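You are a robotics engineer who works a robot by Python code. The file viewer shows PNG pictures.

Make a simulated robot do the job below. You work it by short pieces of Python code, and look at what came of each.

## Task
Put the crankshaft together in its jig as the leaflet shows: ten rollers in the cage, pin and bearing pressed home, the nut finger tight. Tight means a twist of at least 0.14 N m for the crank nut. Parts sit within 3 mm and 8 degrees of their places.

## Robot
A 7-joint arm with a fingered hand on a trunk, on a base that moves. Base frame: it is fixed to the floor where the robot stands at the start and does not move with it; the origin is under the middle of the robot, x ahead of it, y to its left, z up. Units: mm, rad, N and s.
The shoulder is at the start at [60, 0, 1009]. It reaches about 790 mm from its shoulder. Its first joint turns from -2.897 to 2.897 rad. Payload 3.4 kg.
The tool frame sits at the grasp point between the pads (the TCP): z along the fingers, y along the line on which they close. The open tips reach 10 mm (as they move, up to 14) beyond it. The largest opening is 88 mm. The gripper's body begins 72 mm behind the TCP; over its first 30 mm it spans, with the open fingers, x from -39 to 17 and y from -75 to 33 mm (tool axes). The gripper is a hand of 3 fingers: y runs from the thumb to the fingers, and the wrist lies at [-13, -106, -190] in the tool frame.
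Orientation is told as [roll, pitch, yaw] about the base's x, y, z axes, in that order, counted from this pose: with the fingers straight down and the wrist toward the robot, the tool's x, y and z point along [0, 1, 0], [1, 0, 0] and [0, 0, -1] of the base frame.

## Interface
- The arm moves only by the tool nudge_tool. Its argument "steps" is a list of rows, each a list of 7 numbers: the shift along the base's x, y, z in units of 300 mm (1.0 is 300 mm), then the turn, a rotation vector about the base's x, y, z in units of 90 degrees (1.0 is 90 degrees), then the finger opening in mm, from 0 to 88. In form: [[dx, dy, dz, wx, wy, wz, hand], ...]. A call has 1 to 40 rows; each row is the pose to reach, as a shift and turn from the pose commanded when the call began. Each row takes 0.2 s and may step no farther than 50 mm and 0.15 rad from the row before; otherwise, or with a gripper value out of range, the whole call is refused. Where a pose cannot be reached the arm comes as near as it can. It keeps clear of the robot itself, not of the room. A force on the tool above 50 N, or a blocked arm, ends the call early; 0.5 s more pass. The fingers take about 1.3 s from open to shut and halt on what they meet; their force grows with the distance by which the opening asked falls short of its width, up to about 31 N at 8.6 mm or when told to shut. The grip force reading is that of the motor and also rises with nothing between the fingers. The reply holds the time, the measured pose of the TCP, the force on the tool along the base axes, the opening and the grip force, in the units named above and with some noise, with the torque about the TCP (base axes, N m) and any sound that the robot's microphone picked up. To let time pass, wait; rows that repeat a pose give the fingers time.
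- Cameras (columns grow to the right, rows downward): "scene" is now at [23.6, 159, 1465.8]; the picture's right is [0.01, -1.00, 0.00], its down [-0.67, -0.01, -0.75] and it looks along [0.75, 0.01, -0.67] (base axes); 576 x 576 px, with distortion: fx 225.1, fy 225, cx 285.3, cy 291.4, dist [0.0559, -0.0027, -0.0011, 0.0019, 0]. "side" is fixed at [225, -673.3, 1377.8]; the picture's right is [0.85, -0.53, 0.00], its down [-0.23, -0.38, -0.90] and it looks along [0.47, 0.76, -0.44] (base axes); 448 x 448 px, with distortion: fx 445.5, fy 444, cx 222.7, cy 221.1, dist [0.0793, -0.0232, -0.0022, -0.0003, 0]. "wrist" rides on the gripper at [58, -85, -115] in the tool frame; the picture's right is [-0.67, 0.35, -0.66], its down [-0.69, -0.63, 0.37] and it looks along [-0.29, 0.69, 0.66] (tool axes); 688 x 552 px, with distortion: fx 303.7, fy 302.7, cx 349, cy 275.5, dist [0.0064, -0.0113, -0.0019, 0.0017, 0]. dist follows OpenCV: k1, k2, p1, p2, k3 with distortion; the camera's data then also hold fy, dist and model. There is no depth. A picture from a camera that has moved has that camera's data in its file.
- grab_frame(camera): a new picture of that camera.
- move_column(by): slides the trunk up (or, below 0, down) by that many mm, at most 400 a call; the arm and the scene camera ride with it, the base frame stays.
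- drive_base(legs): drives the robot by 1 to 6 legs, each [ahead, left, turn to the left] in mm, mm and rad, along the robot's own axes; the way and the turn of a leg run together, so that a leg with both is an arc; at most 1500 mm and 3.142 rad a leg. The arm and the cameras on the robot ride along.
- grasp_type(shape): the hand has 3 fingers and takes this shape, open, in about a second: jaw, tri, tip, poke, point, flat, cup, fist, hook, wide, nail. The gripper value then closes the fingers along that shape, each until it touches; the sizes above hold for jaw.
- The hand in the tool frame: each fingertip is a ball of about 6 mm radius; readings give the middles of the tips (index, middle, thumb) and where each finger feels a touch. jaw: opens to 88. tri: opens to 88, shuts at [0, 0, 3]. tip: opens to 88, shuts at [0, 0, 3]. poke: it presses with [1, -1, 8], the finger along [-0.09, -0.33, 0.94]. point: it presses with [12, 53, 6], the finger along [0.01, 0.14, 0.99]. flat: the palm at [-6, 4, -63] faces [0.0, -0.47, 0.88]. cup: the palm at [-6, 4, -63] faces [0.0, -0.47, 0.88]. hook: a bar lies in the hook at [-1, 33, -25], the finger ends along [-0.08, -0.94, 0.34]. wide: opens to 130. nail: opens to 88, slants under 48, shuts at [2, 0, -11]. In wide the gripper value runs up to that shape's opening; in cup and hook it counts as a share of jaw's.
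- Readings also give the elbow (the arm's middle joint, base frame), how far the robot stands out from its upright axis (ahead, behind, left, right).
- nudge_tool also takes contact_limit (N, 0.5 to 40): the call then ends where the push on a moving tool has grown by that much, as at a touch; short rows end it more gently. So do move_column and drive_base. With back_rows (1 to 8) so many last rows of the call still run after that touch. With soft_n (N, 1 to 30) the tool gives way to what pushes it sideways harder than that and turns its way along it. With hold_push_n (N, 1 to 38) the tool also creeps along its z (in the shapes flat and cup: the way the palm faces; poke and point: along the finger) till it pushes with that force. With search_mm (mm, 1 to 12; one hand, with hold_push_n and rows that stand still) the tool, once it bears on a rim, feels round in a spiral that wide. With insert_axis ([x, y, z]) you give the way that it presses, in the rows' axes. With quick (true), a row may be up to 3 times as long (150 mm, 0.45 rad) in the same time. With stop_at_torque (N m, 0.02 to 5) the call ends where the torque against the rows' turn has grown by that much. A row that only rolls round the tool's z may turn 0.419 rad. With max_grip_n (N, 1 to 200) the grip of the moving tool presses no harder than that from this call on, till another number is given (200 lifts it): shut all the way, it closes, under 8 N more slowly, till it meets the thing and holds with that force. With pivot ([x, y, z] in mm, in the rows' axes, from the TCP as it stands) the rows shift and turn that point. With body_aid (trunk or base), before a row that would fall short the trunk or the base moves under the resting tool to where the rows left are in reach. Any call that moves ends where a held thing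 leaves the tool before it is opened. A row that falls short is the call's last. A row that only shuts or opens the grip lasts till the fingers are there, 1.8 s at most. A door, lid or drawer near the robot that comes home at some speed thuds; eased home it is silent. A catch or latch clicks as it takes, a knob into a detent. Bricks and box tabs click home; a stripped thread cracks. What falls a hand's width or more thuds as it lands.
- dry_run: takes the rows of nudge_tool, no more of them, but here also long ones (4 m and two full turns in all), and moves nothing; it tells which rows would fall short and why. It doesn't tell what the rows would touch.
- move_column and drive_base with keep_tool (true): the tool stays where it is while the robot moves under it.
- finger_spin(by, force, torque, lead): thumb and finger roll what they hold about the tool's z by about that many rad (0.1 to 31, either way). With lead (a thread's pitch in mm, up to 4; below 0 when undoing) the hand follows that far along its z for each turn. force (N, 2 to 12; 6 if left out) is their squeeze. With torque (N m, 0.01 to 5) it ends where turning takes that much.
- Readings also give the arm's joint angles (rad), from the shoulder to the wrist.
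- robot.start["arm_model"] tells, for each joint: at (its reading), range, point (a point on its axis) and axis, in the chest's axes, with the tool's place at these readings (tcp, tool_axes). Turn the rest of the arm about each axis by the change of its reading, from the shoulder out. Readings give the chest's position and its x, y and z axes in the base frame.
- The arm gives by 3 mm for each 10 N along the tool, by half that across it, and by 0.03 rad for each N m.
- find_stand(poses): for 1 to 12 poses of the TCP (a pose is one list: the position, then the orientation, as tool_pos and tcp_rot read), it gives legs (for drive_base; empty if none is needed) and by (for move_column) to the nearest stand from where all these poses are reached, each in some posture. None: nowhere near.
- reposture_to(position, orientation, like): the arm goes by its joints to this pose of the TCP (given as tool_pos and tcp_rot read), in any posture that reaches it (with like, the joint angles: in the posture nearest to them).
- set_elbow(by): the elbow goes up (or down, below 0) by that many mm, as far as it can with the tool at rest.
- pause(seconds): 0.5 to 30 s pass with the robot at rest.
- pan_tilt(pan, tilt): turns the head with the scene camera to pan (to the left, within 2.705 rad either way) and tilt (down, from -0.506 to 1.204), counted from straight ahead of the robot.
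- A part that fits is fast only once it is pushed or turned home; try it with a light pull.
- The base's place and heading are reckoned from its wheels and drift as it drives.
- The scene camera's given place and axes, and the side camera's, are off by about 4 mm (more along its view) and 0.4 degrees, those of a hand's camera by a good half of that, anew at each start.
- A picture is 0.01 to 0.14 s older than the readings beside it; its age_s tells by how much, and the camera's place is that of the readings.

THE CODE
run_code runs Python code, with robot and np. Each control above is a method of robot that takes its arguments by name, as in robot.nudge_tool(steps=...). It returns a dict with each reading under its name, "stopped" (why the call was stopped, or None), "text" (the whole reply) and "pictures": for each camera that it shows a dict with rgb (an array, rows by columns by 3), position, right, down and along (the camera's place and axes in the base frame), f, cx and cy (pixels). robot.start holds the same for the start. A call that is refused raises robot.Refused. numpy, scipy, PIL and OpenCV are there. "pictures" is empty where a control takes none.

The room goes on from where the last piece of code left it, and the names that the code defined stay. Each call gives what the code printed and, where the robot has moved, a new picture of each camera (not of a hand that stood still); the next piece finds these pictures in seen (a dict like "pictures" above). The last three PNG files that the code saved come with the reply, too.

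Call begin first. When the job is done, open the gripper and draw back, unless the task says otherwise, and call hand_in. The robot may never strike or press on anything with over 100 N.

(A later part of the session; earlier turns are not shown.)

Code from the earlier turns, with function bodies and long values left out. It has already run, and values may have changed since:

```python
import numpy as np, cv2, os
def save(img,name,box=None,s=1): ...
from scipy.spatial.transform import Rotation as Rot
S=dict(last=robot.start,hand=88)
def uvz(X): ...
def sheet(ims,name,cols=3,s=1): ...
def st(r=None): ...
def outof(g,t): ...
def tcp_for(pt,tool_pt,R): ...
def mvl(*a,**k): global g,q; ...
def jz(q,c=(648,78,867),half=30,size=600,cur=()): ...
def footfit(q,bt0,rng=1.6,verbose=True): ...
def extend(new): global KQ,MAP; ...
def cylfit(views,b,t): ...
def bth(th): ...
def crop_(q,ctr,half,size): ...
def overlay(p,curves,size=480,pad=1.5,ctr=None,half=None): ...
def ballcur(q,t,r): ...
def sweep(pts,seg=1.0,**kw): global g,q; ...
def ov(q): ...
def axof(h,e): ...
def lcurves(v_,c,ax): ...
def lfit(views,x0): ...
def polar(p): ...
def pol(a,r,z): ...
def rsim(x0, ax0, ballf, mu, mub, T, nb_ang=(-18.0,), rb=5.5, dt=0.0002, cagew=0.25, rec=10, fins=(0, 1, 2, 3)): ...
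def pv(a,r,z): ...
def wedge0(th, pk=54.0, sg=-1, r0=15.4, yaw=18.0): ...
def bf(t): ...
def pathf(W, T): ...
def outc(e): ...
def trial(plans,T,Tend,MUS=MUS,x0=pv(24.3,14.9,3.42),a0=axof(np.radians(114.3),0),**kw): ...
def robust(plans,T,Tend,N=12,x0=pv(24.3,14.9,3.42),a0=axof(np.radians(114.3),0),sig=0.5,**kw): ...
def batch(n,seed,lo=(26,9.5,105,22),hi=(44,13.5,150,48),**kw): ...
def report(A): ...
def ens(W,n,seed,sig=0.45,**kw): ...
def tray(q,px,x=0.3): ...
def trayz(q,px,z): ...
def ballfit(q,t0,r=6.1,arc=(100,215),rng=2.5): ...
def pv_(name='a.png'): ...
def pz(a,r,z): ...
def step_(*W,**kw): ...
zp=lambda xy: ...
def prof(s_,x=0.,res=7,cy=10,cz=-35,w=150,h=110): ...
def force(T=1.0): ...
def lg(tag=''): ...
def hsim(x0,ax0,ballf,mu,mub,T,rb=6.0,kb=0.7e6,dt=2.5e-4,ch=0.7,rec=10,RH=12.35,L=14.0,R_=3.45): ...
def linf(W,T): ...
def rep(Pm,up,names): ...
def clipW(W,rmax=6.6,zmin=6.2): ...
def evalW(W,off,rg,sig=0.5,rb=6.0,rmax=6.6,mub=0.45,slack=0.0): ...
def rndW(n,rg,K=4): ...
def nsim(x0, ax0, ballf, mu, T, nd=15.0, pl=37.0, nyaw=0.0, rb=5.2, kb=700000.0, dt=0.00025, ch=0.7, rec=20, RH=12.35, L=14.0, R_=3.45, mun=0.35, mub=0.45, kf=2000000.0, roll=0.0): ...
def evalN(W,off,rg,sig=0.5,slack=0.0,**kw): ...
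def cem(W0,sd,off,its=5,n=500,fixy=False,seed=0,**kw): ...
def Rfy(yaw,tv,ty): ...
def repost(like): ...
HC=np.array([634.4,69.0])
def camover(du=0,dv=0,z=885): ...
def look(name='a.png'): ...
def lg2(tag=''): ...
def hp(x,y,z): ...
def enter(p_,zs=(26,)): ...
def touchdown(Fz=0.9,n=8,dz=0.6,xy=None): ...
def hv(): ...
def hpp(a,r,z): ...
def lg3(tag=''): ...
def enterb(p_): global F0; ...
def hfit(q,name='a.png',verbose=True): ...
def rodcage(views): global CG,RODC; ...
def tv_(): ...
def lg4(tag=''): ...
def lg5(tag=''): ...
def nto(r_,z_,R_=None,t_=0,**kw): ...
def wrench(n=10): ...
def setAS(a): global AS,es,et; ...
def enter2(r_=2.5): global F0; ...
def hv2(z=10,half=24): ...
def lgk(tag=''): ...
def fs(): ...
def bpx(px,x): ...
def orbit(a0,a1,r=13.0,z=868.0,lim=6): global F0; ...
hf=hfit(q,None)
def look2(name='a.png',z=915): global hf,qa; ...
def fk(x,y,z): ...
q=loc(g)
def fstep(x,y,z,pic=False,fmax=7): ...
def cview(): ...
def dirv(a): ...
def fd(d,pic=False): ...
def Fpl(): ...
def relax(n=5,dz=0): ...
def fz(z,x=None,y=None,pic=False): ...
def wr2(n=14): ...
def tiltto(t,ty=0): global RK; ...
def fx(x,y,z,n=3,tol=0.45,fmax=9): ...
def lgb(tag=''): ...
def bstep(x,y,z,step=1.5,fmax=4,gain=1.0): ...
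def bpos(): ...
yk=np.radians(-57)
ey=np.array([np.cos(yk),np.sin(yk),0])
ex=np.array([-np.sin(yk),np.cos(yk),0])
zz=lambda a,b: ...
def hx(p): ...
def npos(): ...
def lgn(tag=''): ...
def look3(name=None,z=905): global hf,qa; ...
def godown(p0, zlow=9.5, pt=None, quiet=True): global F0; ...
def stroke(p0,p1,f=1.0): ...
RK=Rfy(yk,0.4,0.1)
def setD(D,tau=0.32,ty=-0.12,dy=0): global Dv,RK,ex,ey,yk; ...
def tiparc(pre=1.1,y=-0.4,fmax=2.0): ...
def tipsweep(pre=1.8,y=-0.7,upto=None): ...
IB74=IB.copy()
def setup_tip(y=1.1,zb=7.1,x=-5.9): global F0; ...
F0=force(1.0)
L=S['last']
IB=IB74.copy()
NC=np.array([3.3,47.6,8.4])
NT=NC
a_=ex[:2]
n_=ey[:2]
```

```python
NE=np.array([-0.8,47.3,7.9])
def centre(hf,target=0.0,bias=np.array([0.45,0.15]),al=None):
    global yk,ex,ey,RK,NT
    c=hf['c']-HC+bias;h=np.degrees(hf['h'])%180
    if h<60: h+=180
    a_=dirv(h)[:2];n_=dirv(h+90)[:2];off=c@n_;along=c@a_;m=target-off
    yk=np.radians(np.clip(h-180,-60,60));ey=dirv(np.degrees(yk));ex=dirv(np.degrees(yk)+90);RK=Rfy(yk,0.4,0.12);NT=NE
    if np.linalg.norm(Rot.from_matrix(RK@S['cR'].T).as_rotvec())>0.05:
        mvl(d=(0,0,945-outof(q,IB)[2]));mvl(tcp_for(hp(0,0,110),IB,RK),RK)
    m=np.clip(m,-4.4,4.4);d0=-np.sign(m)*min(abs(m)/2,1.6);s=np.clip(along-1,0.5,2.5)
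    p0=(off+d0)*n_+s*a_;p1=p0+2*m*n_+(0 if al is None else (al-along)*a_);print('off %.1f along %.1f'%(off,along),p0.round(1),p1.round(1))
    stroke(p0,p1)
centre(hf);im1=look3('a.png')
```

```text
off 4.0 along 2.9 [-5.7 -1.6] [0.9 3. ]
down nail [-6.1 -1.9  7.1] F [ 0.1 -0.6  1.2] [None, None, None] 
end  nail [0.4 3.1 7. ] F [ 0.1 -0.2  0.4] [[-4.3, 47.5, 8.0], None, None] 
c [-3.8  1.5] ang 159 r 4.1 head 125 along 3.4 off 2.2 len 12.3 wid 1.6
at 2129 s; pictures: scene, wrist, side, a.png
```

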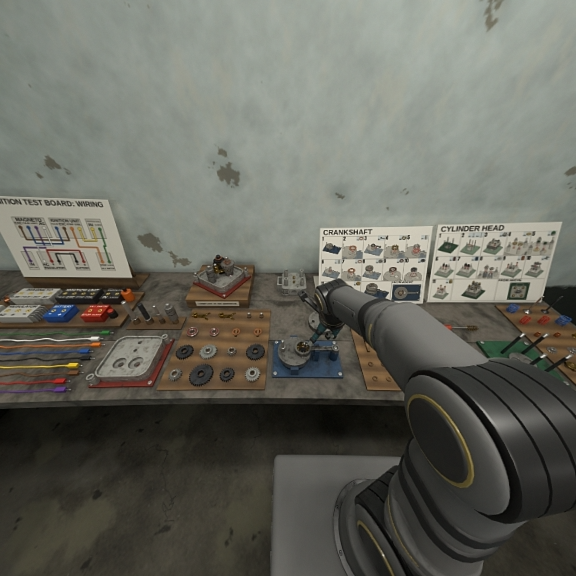

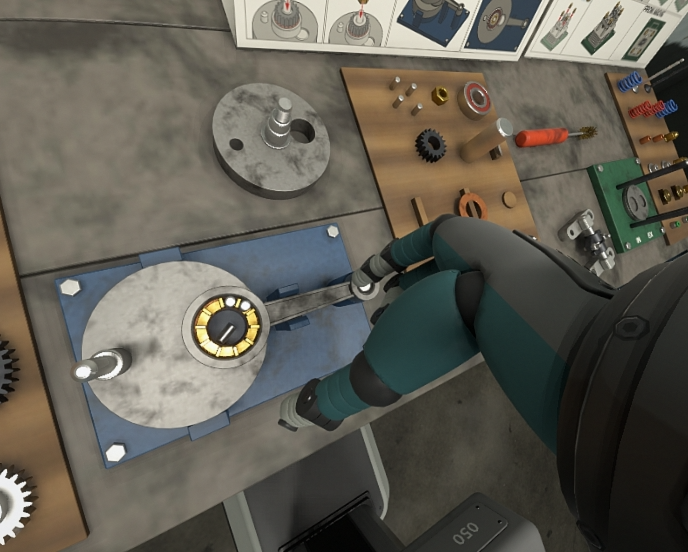

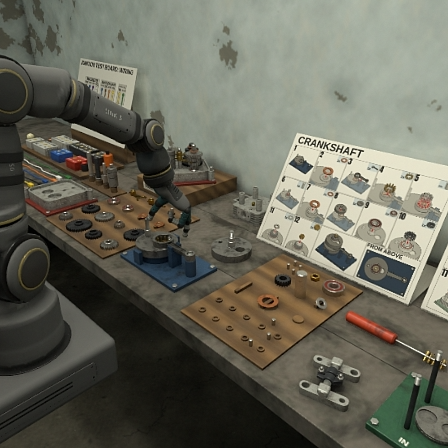

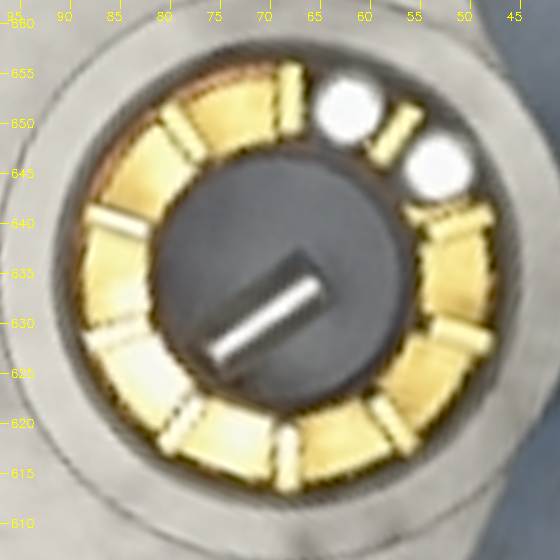

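```python
centre(hf,target=-0.3,al=4.6);im1=look3('a.png')
```

```text
off 1.8 along 3.3 [-3.6  0.2] [-1.   3.7]
down nail [-4.5 -0.1  6.8] F [ 0.  -0.1  2.4] [None, None, None] 
end  nail [-0.9  4.   6.8] F [ 0.3 -0.2  0.8] [[-1.4, 47.4, 8.4], None, None] 
c [-1.9  4.4] ang 114 r 4.8 head 122 along 4.7 off -0.7 len 12.4 wid 1.6
at 2154 s; pictures: scene, wrist, side, a.png
```

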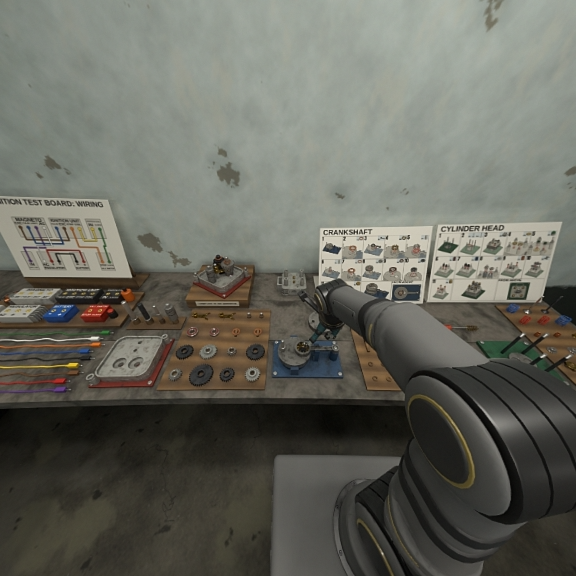

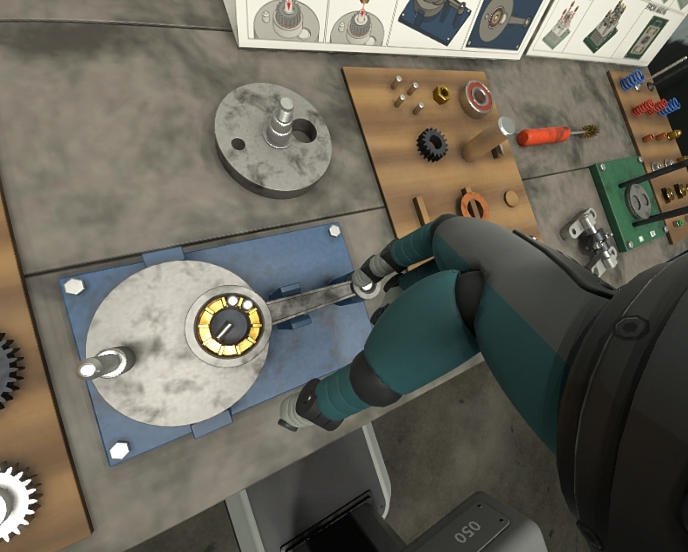

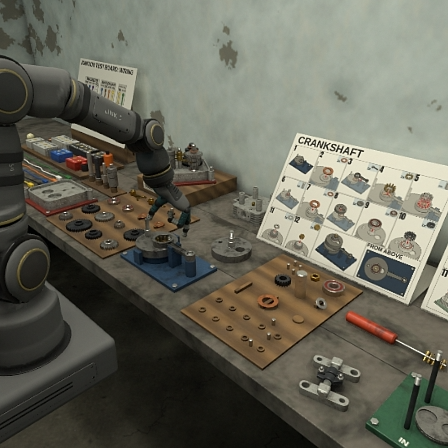

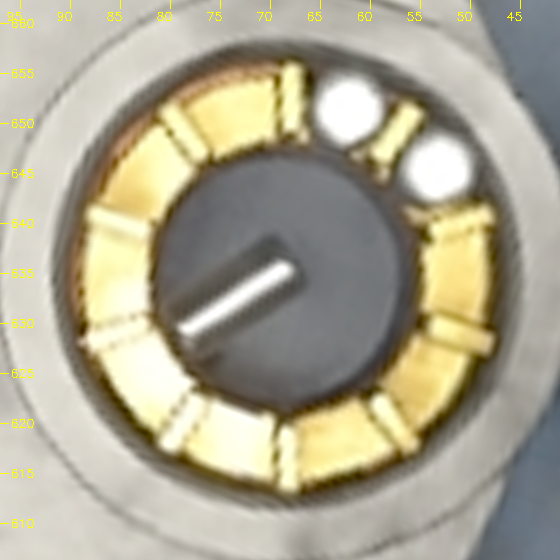

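```python
NT=NC=np.array([3.4,47.3,8.5])
def cpos(): p_=npos();return np.array([p_@ex,p_@ey,p_[2]])
def lgc(tag=''):
    F=fs()-F0;L=S['last'];print(tag,'corner x %.1f y %.1f z %.1f | Fx %.1f Fy %.1f Fz %.1f'%(*cpos(),F@ex,F@ey,F[2]),L['fingertips'][0],(L.get('touch') or [None]*3)[0],L['stopped'] or '')
def cstep(x,y,z,gain=1.0,step=0.7,w=0.25):
    mvl(d=(fk(x,y,z)-outof(q,NC))*gain,step=step,hold=5,w=w);lgc();return fs()-F0
setD(119,tau=0.35,ty=-0.03)
mvl(d=(0,0,945-outof(q,IB)[2]));mvl(tcp_for(hp(0,0,110),IB,RK),RK);print(S['last']['joint angles'])
godown((-3.3*ex+0.5*ey)[:2],zlow=8.5);lgc()
cstep(-3.3,0.5,6.5);cstep(-3.3,0.5,4.8,gain=0.9)
if abs(cpos()[2]-4.8)>0.5: cstep(-3.2,0.5,4.8,gain=0.9)
for i in range(5):
    F=cstep(cpos()[0]+0.7,0.5,4.8)
    if F@ex<-1.5: break
save(jz(q,c=hp(0,0,26),half=50,size=700),'a.png')
```

```text
[-0.49, -0.028, -0.283, 2.014, 0.068, 0.867, -0.349]
 corner x -3.7 y 0.7 z 8.9 | Fx 0.6 Fy 0.1 Fz 0.3 [-0.3, 42.5, 3.2] [-4.7, 42.2, 4.3] 
 corner x -3.2 y 0.2 z 7.4 | Fx -0.0 Fy -0.1 Fz -0.2 [-0.3, 42.5, 3.2] None 
 corner x -3.3 y 0.4 z 4.9 | Fx 0.3 Fy 0.1 Fz 0.0 [-0.3, 42.5, 3.2] None 
 corner x -2.6 y 0.5 z 4.5 | Fx 0.2 Fy -0.3 Fz 0.3 [-0.3, 42.5, 3.2] None 
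 corner x -1.3 y 0.4 z 5.0 | Fx 0.1 Fy -0.3 Fz -0.3 [-0.3, 42.5, 3.2] None 
 corner x -1.0 y 1.2 z 4.8 | Fx -0.6 Fy -0.1 Fz 0.2 [-0.3, 42.5, 3.2] [3.0, 47.6, 7.3] 
 corner x -0.8 y 0.3 z 4.9 | Fx -2.2 Fy 0.1 Fz 0.4 [0.6, 41.5, 4.0] [2.7, 46.7, 6.8]
at 2177 s; pictures: scene, wrist, side, a.png
```

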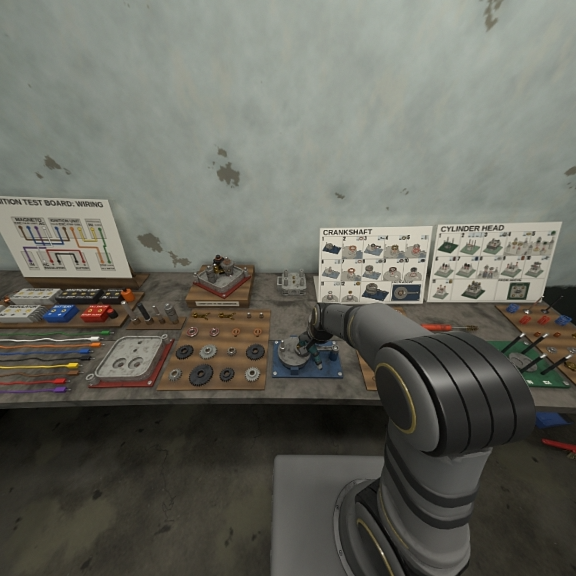

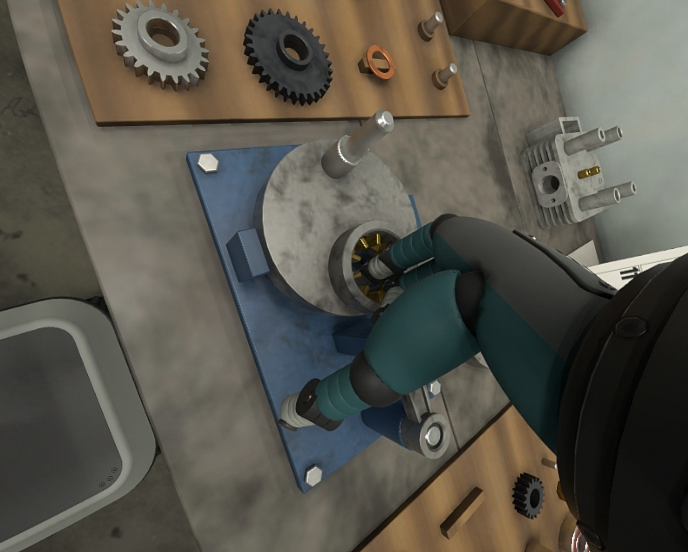

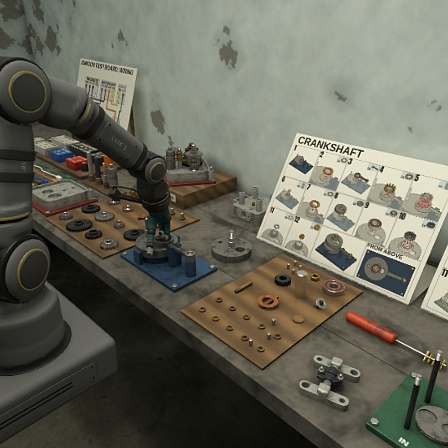

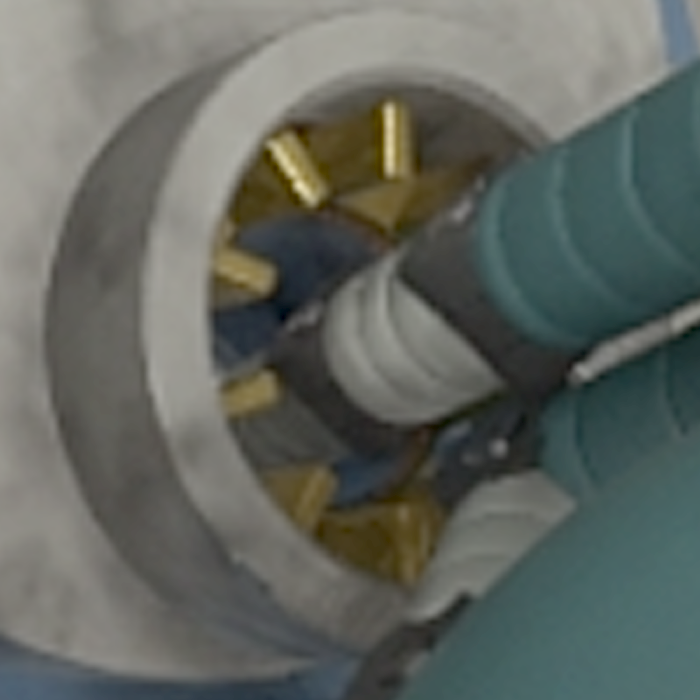

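```python
TH=np.radians(np.arange(0,91,1.0));CP=np.c_[13.3-(2*np.sin(TH)+14.2*np.cos(TH)+0.35*np.exp(-TH/0.3)),14.2*np.sin(TH)+4.8*np.cos(TH)]
def arcstep(ds=1.4,ft=2.5,y=0.5):
    c=cpos();i=np.argmin(np.linalg.norm(CP-c[[0,2]],axis=1));j=min(i+3,88);t=CP[j+1]-CP[j];t/=np.linalg.norm(t);n=np.array([-t[1],t[0]])
    F=fs()-F0;fr=(F@ex)*n[0]+F[2]*n[1];cor=np.clip(0.35*(fr-ft),-0.7,0.7)
    d=ds*t+cor*n;mvl(d=d[0]*ex+np.array([0,0,d[1]])+np.clip(0.3*(y-c[1]),-0.3,0.3)*ey,step=0.5,hold=5,w=0.0)
    c=cpos();i=np.argmin(np.linalg.norm(CP-c[[0,2]],axis=1));F=fs()-F0;fr=(F@ex)*n[0]+F[2]*n[1]
    lgc('th %d fr %.1f dr %.1f'%(i,fr,(c[[0,2]]-CP[i])@n));return i,fr
for k in range(16):
    i,fr=arcstep()
    if i>=40 or fr<0.3: break
save(jz(q,c=hp(0,0,26),half=50,size=700),'a.png')
```

```text
th 3 fr 2.5 dr -0.2 corner x -1.1 y 0.2 z 5.5 | Fx -2.5 Fy -0.1 Fz -0.2 [-0.6, 42.4, 2.5] [3.0, 48.9, 8.6] 
th 11 fr 2.1 dr -0.9 corner x -0.4 y 1.1 z 7.4 | Fx -2.1 Fy 0.1 Fz 0.0 [-0.6, 42.4, 2.5] [1.8, 46.7, 7.9] 
th 18 fr -0.2 dr -1.0 corner x 0.1 y -0.2 z 8.8 | Fx 0.2 Fy -0.2 Fz -0.2 [-0.6, 42.4, 2.5] None
at 2182 s; pictures: scene, wrist, side, a.png
```

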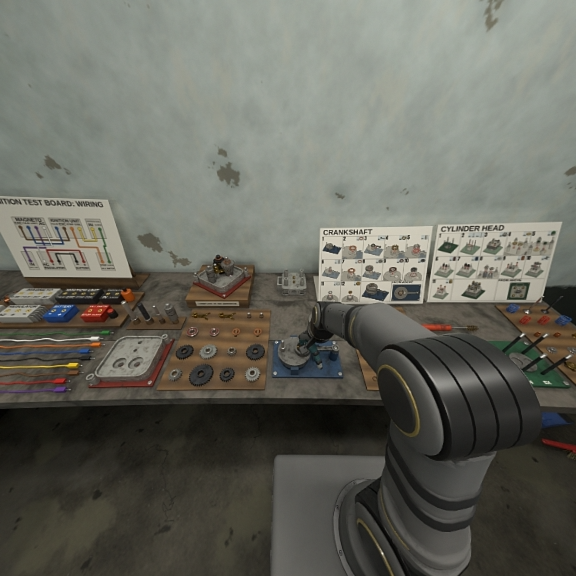

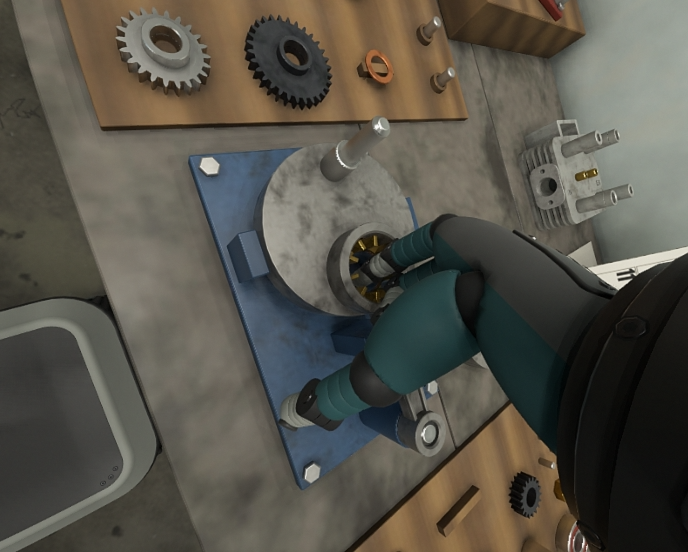

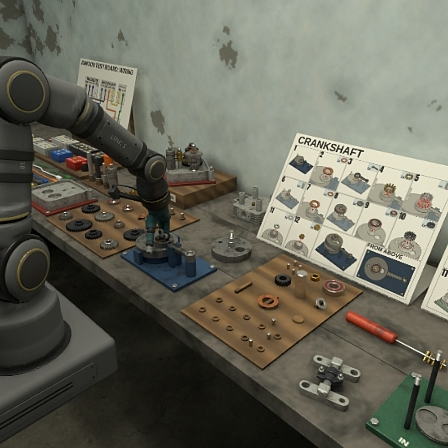

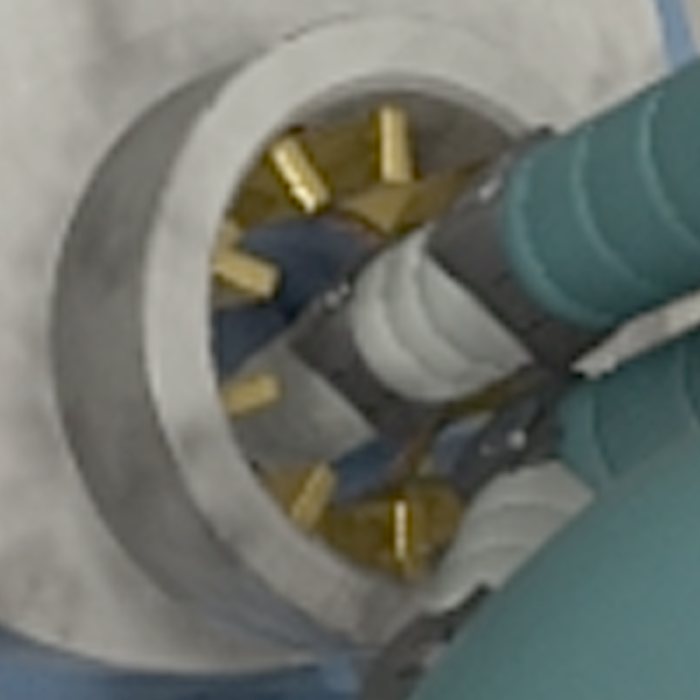

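```python
mvl(d=(0,0,3),step=0.6);mvl(d=fk(-2,-2,26)-outof(q,IB),step=2)
im1=look3('a.png')
```

```text
c [-4.   2.8] ang 145 r 4.9 head 111 along 4.1 off 2.7 len 12.5 wid 1.9
at 2187 s; pictures: scene, wrist, side, a.png
```

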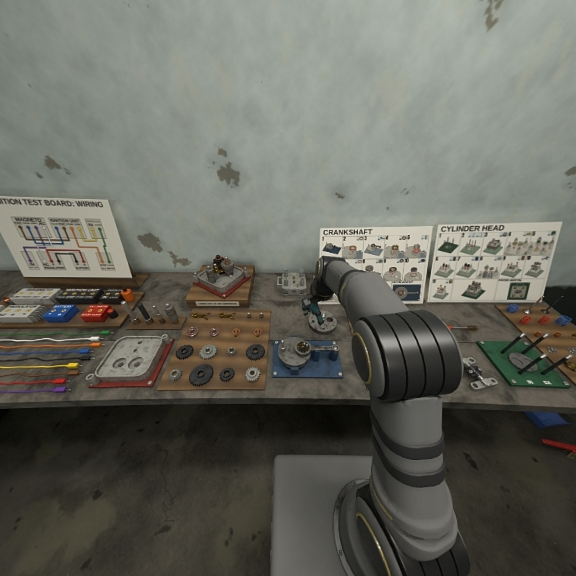

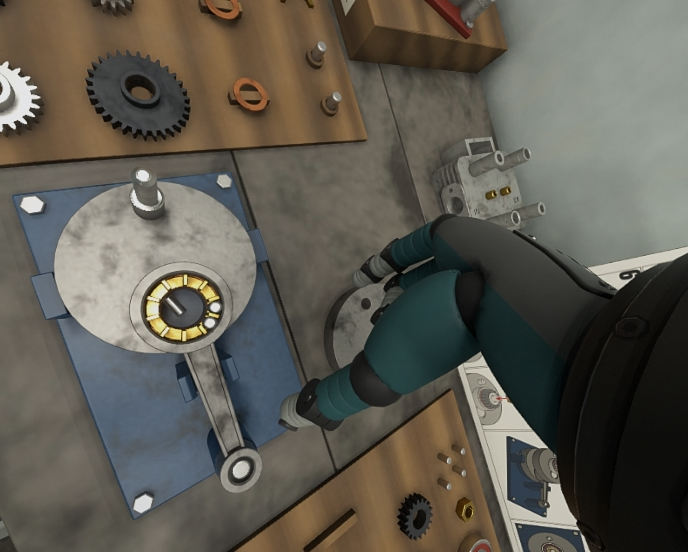

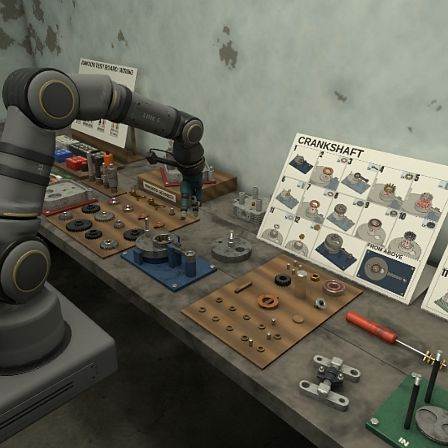

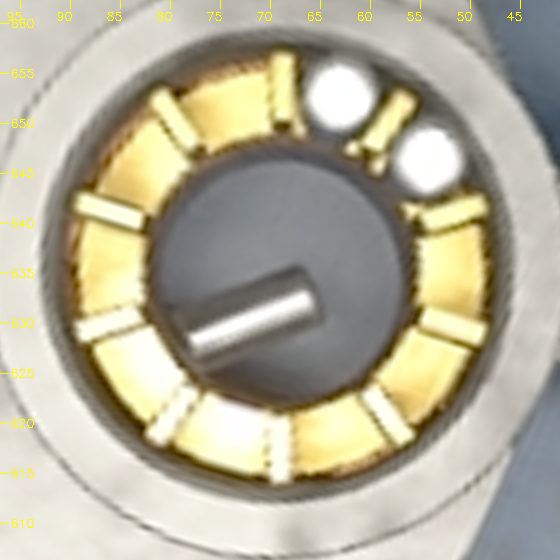

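```python
def rstate(hf,bias=np.array([0.45,0.15])):
    c=hf['c']-HC+bias;h=np.degrees(hf['h'])%180
    if h<60: h+=180
    return h,c@dirv(h+90)[:2],c@dirv(h)[:2],c
for k in range(3):
    h,off,al,c=rstate(hf);print('state',h,off,al)
    if abs(off)<0.7 and al>3.8: break
    centre(hf,target=0.0,al=4.6);im1=look3('a.png')
print(rstate(hf))
```

```text
state 110.56146698731932 2.2704699606894256 4.05569059367506
off 2.3 along 4.1 [-4.1  1.1] [-0.   3.2]
down nail [-3.9  1.5  6.8] F [ 0.2 -0.2  1. ] [None, None, None] 
end  nail [-0.3  3.1  6.7] F [-0.  -0.5  1. ] [[-1.9, 46.8, 7.2], None, None] 
c [-1.6  4.3] ang 111 r 4.6 head 112 along 4.6 off -0.1 len 12.1 wid 1.5
state 111.87931365299623 -0.5520423763945383 4.530255099793487
(np.float64(111.87931365299623), np.float64(-0.5520423763945383), np.float64(4.530255099793487), array([-1.18,  4.41]))
at 2219 s; pictures: scene, wrist, side, a.png
```

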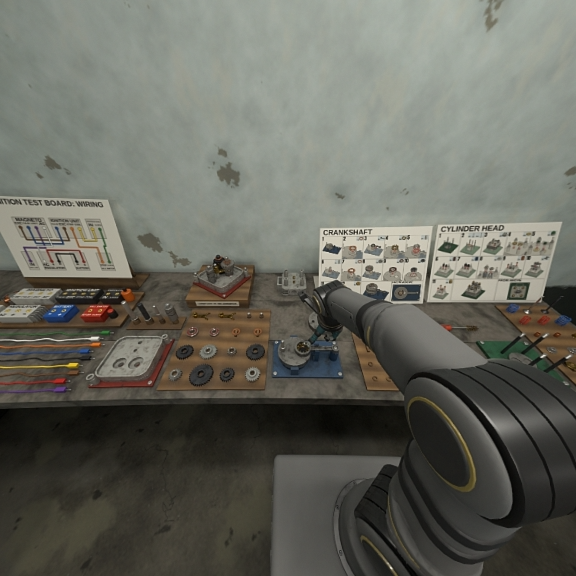

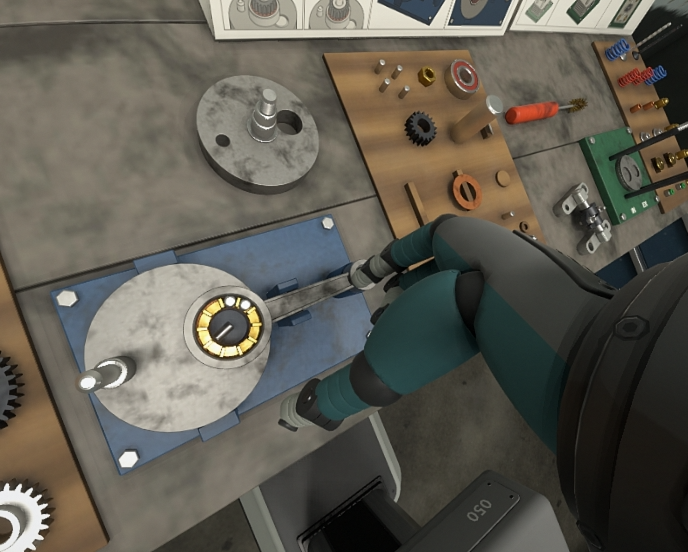

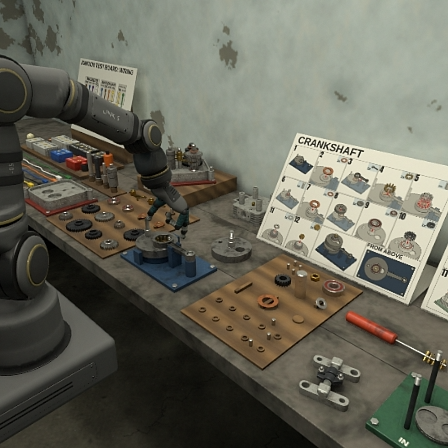

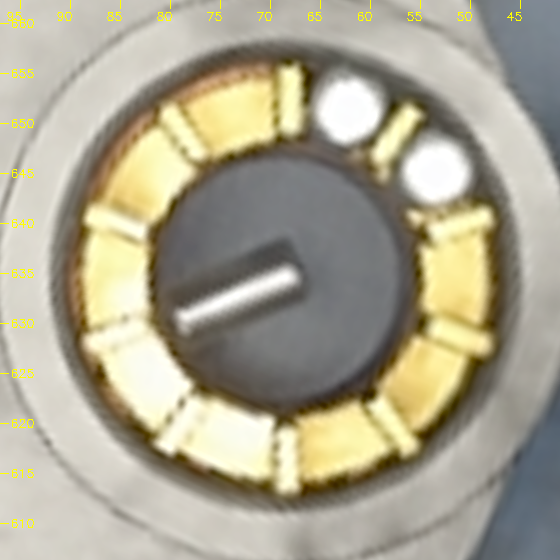

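```python
NT=NC=np.array([3.1,47.4,8.3])
setD(110.5,tau=0.35,ty=-0.03,dy=30)
mvl(d=(0,0,945-outof(q,IB)[2]));mvl(tcp_for(hp(0,0,110),IB,RK),RK);print(S['last']['joint angles'])
y0=0.4
godown((-3.4*ex+y0*ey)[:2],zlow=8.5);lgc()
cstep(-3.4,y0,6.3);cstep(-3.3,y0,4.4,gain=0.9)
if abs(cpos()[2]-4.4)>0.5: cstep(-3.0,y0,4.4,gain=0.9)
for i in range(7):
    F=cstep(cpos()[0]+0.7,y0,4.4)
    if F@ex<-1.5: break
save(jz(q,c=hp(0,0,26),half=50,size=700),'a.png')
```

```text
[-0.674, 0.037, -0.546, 1.95, 0.251, 0.935, -0.89]
 corner x -3.0 y 0.4 z 8.6 | Fx -0.3 Fy -0.1 Fz -0.1 [-0.6, 42.4, 2.5] None 
 corner x -4.6 y 0.0 z 6.1 | Fx 0.6 Fy -0.6 Fz 0.4 [0.6, 42.1, 2.6] [-3.6, 41.0, 3.7] 
 corner x -3.1 y 0.1 z 5.1 | Fx -0.0 Fy -0.0 Fz 1.5 [0.0, 43.5, 3.4] None 
 corner x -3.1 y -0.0 z 4.8 | Fx -0.2 Fy 0.1 Fz 0.8 [0.0, 43.5, 3.4] None 
 corner x -2.6 y 1.0 z 4.2 | Fx 0.3 Fy 0.1 Fz 1.9 [0.0, 43.5, 3.4] None 
 corner x -2.3 y 0.6 z 4.4 | Fx -0.1 Fy 0.2 Fz 1.7 [0.0, 43.5, 3.4] None 
 corner x -1.7 y 0.4 z 4.2 | Fx -0.8 Fy -0.1 Fz 0.8 [0.0, 43.5, 3.4] None 
 corner x -1.0 y 0.4 z 4.1 | Fx -0.9 Fy -0.5 Fz 0.8 [0.0, 43.5, 3.4] None 
 corner x 0.2 y 0.2 z 4.4 | Fx -0.7 Fy -0.2 Fz 1.3 [0.0, 43.5, 3.4] None 
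 corner x 0.8 y 0.1 z 5.0 | Fx -0.5 Fy -0.4 Fz 0.3 [0.0, 43.5, 3.4] None 
 corner x 1.8 y 1.0 z 3.7 | Fx -0.5 Fy -0.2 Fz 0.9 [0.0, 43.5, 3.4] None
at 2263 s; pictures: scene, wrist, side, a.png
```

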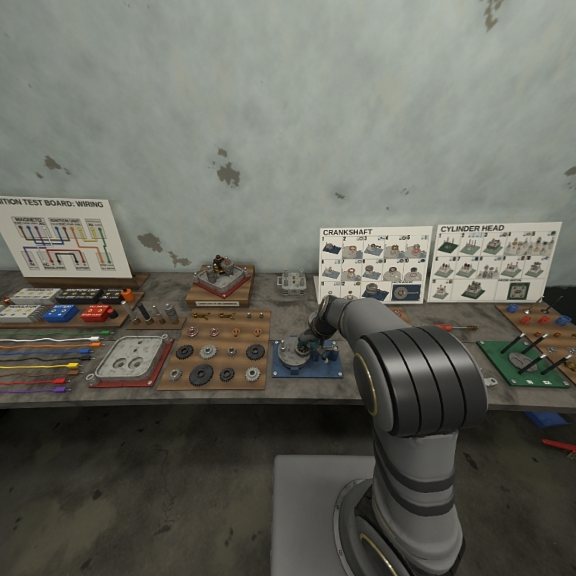

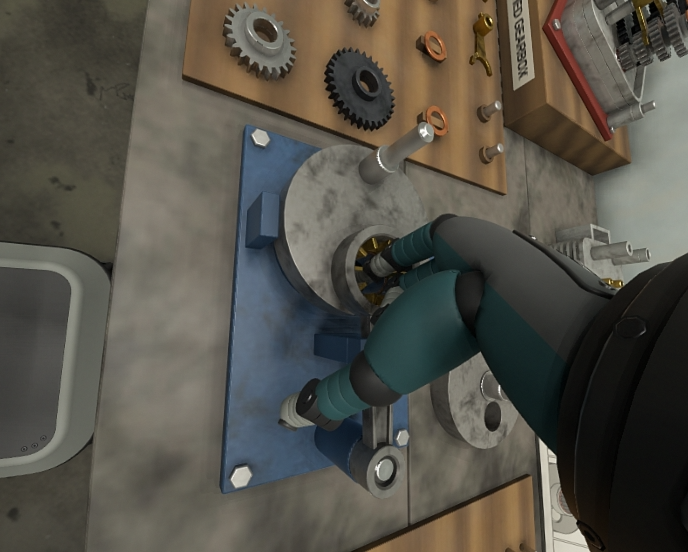

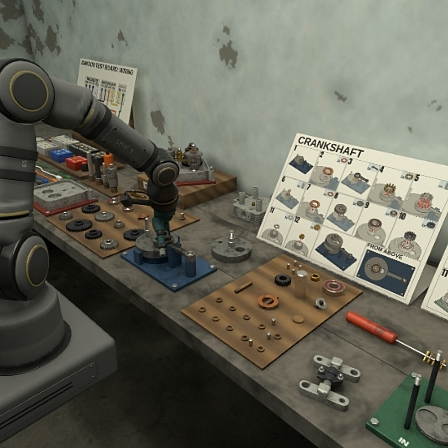

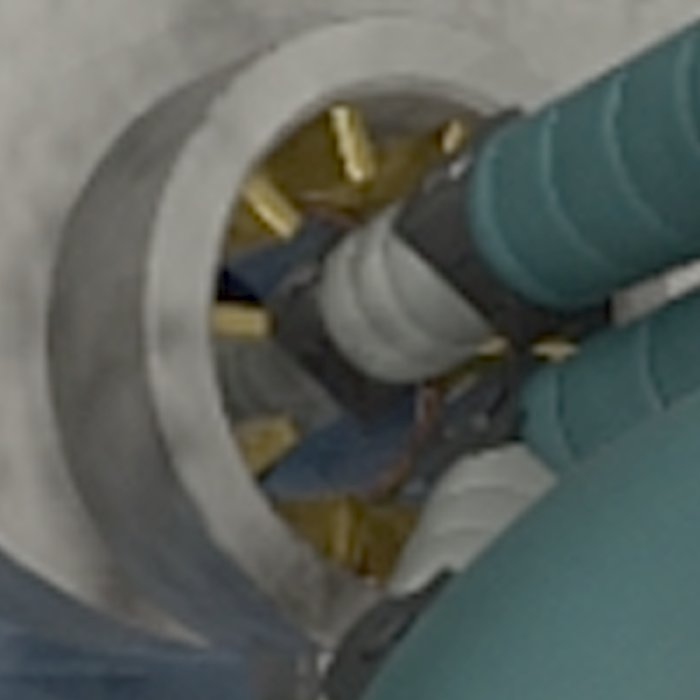

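```python
mvl(d=(0,0,4),step=0.6);mvl(d=fk(-2,-2,26)-outof(q,IB),step=2)
im1=look3('a.png');print(rstate(hf))
```

```text
c [-5.2  2.3] ang 156 r 5.7 head 103 along 3.4 off 4.6 len 12.4 wid 2.1
(np.float64(102.8992140673348), np.float64(4.102940567075524), np.float64(3.4637996684879075), array([-4.77,  2.46]))
at 2272 s; pictures: scene, wrist, side, a.png
```

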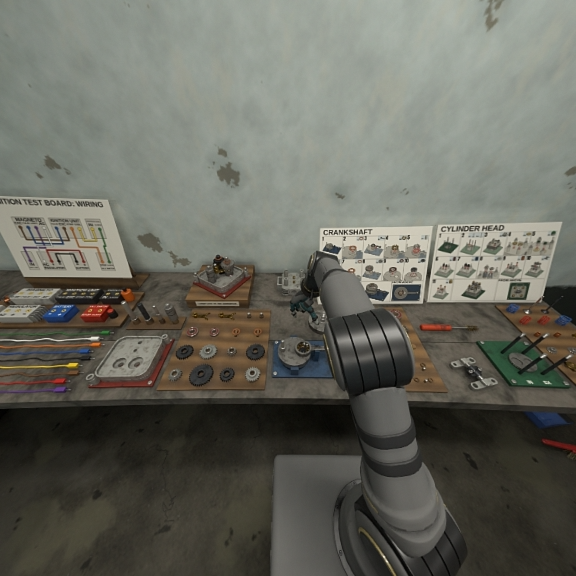

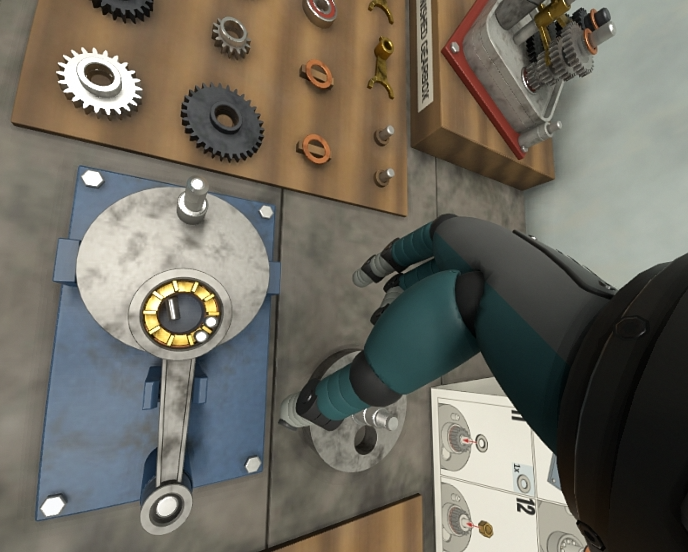

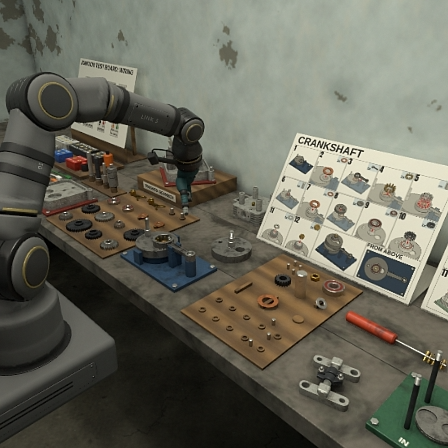

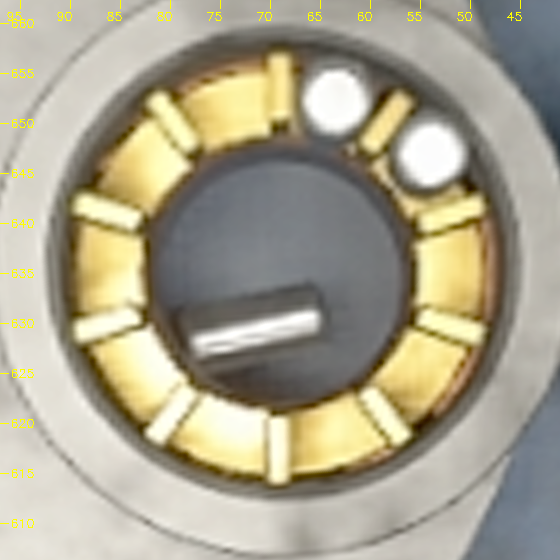

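```python
ims=[]
for k in range(5):
    h,off,al,c=rstate(hf);print('state',h,off,al)
    if h>116: break
    centre(hf,target=-7);ims.append(look3())
for k in range(4):
    h,off,al,c=rstate(hf);print('state',h,off,al)
    if abs(off)<0.7 and al>3.8: break
    centre(hf,target=0.0,al=4.6 if abs(off)<2.5 else None);ims.append(look3())
print(rstate(hf));sheet(ims,'a.png',cols=3,s=0.6)
```

```text
state 102.8992140673348 4.102940567075524 3.4637996684879075
off 4.1 along 3.5 [-6.1  1.1] [2.5 3.1]
down nail [-6.4  1.   7.1] F [-0.1 -0.8  2.2] [[-3.1, 39.8, 5.2], None, None] 
end  nail [2.1 2.8 6.1] F [ 0.1 -0.1  1.2] [None, None, None] 
c [-4.2  2.9] ang 145 r 5.2 head 98 along 3.5 off 3.8 len 12.4 wid 2.2
state 98.3247077960079 3.3042333160868003 3.602769238556101
off 3.3 along 3.6 [-5.2  1.8] [3.5 3. ]
down nail [-4.7  1.   6.7] F [-0.1 -0.4  2.3] [[1.1, 47.0, 8.5], None, None] 
end  nail [3.2 3.2 5.5] F [0.1 0.1 0.5] [None, None, None] 
c [-3.6  3.1] ang 139 r 4.7 head 94 along 3.3 off 3.4 len 11.9 wid 2.2
state 93.52423095633516 2.916592233004949 3.4067511324946955
off 2.9 along 3.4 [-4.7  2.1] [4.1 2.7]
down nail [-4.2  1.   7. ] F [ 0.2 -0.4  1. ] [None, None, None] 
end  nail [3.  3.3 5.7] F [ 0.3 -0.3  1.7] [None, None, None] 
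c [-2.7  3.8] ang 125 r 4.6 head 91 along 3.8 off 2.6 len 12.2 wid 2.2
state 91.28799672479867 2.120644940730258 3.9849666187249806
off 2.1 along 4.0 [-3.8  2.4] [5.  2.6]
down nail [-3.5  2.5  6.5] F [ 0.  -0.6  1.4] [None, None, None] 
end  nail [5.2 2.7 5.8] F [-0.7  0.4  1.5] [None, None, None] 
c [-1.7  4.6] ang 110 r 4.9 head 85 along 4.4 off 2.1 len 12.2 wid 2.4
state 84.75437068568208 1.6640575031440443 4.634109608908653
off 1.7 along 4.6 [-3.   2.8] [5.7 2. ]
down nail [-2.5  2.3  6.2] F [ 0.4 -0.5  2.8] [None, None, None] 
end  nail [5.  1.8 5.6] F [-0.7  0.3  1.4] [None, None, None] 
c [-1.6  4.7] ang 108 r 4.9 head 84 along 4.5 off 2.0 len 12.2 wid 2.3
state 84.39099015378031 1.5740157302057847 4.708600224907701
off 1.6 along 4.7 [-2.1  2.7] [1.  2.3]
down nail [-2.2  1.9  6.2] F [ 0.1 -0.4  2.2] [None, None, None] 
end  nail [1.2 2.8 6.3] F [-0.3  0.2  2. ] [[-4.4, 46.6, 7.1], None, None] 
c [-1.7  4.5] ang 110 r 4.8 head 82 along 4.2 off 2.3 len 12.1 wid 2.3
state 82.21267107901608 1.8315766252472128 4.422081554890262
off 1.8 along 4.4 [-2.4  2.8] [1.3 2.5]
down nail [-2.6  2.2  6.4] F [ 0.  -0.5  1.9] [[0.5, 47.3, 7.1], None, None] 
end  nail [1.6 2.7 6.2] F [ 0.4 -0.3  1. ] [[-3.2, 46.1, 6.8], None, None] 
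c [-0.4  4.7] ang 95 r 4.7 head 83 along 4.6 off 1.0 len 12.4 wid 2.3
state 82.99147371263452 0.5648561449261462 4.78853783319619
(np.float64(82.99147371263452), np.float64(0.5648561449261462), np.float64(4.78853783319619), array([0.02, 4.82]))
at 2479 s; pictures: scene, wrist, side, a.png
```

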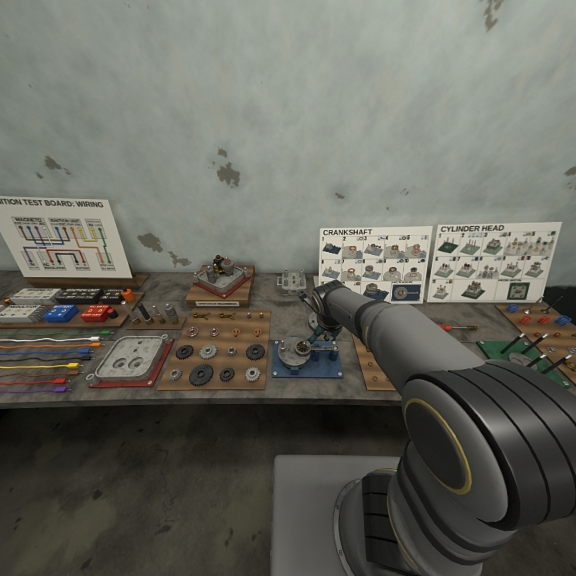

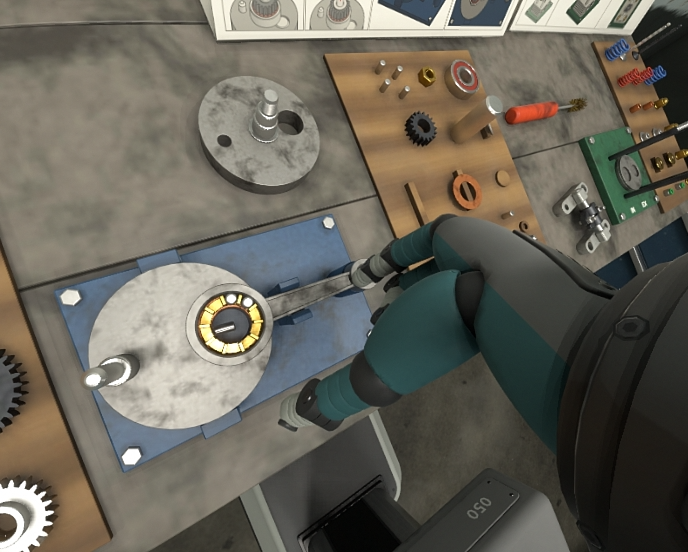

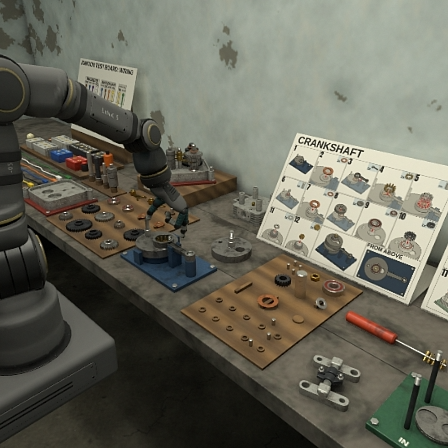

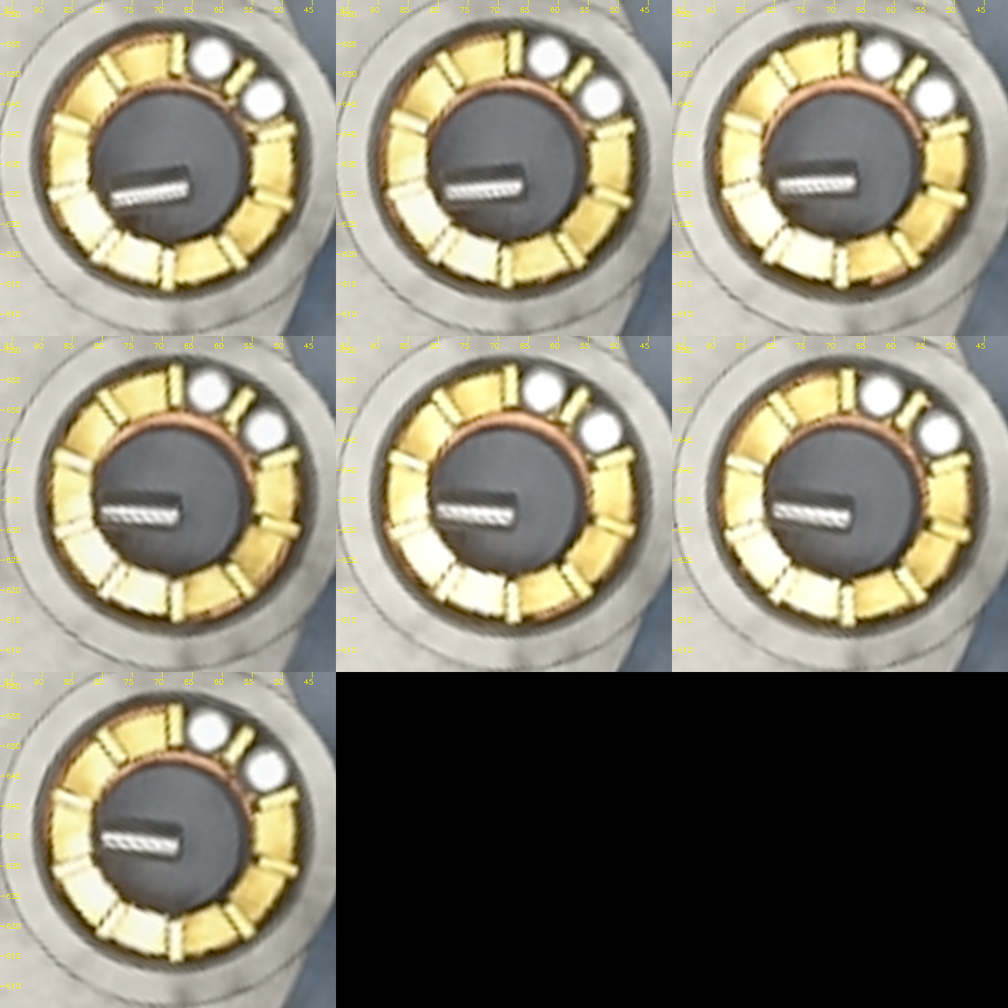

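```python
NT=NC
setD(84,tau=0.35,ty=-0.03,dy=-30)
mvl(d=(0,0,935-outof(q,IB)[2]));mvl(tcp_for(outof(q,IB),IB,RK),RK);print(S['last']['joint angles'])
im0=look3();print(rstate(hf))
off_=uvz(S['cR']@(NC-IB));print('corner from ball',off_@ex,off_@ey,off_[2])
y0=0.0
godown((-3.2*ex+y0*ey)[:2],zlow=8.5);lgc()
cstep(-3.2,y0,6.3,gain=0.9);cstep(-3.0,y0,4.4,gain=0.9)
if abs(cpos()[2]-4.4)>0.5: cstep(-2.8,y0,4.4,gain=0.9)
for i in range(5):
    F=cstep(cpos()[0]+0.7,y0,4.4,gain=0.9)
    if F@ex<-1.5 or cpos()[0]>0.2: break
sheet([im0,jz(q,c=hp(0,0,26),half=50,size=560)],'a.png',cols=2)
```

```text
[-1.447, -0.093, -1.19, 2.037, -0.4, 1.002, 1.068]
c [-0.5  4.6] ang 96 r 4.6 head 84 along 4.5 off 1.0 len 12.5 wid 2.4
(np.float64(83.65635190068004), np.float64(0.5513806055897764), np.float64(4.704369678720898), array([-0.03,  4.74]))
corner from ball 1.4181889441769884 3.4001035074349177 -6.447327838519085
 corner x -3.4 y -0.6 z 8.4 | Fx 0.3 Fy 0.6 Fz 0.1 [-0.1, 42.2, 3.2] None 
 corner x -3.9 y -0.4 z 6.8 | Fx 0.2 Fy 0.2 Fz 0.4 [-0.1, 42.2, 3.2] None 
 corner x -3.3 y 1.0 z 4.3 | Fx 0.2 Fy 0.1 Fz 0.9 [-0.1, 42.2, 3.2] None 
 corner x -2.8 y 0.1 z 4.5 | Fx -0.1 Fy 0.2 Fz 0.3 [-0.1, 42.2, 3.2] None 
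 corner x -2.2 y -0.3 z 4.6 | Fx -0.1 Fy 0.0 Fz 0.9 [-0.1, 42.2, 3.2] None 
 corner x -0.9 y -0.1 z 4.4 | Fx -0.2 Fy -0.2 Fz 0.6 [-0.1, 42.2, 3.2] [2.5, 45.3, 7.6] 
 corner x -0.4 y -0.5 z 4.1 | Fx -0.7 Fy -0.2 Fz 0.7 [-0.1, 42.2, 3.2] [1.8, 48.1, 9.2] 
 corner x -0.1 y 0.1 z 5.0 | Fx -0.7 Fy 0.3 Fz 0.0 [-0.1, 42.2, 3.2] [1.9, 48.5, 8.7]
at 2506 s; pictures: scene, wrist, side, a.png
```

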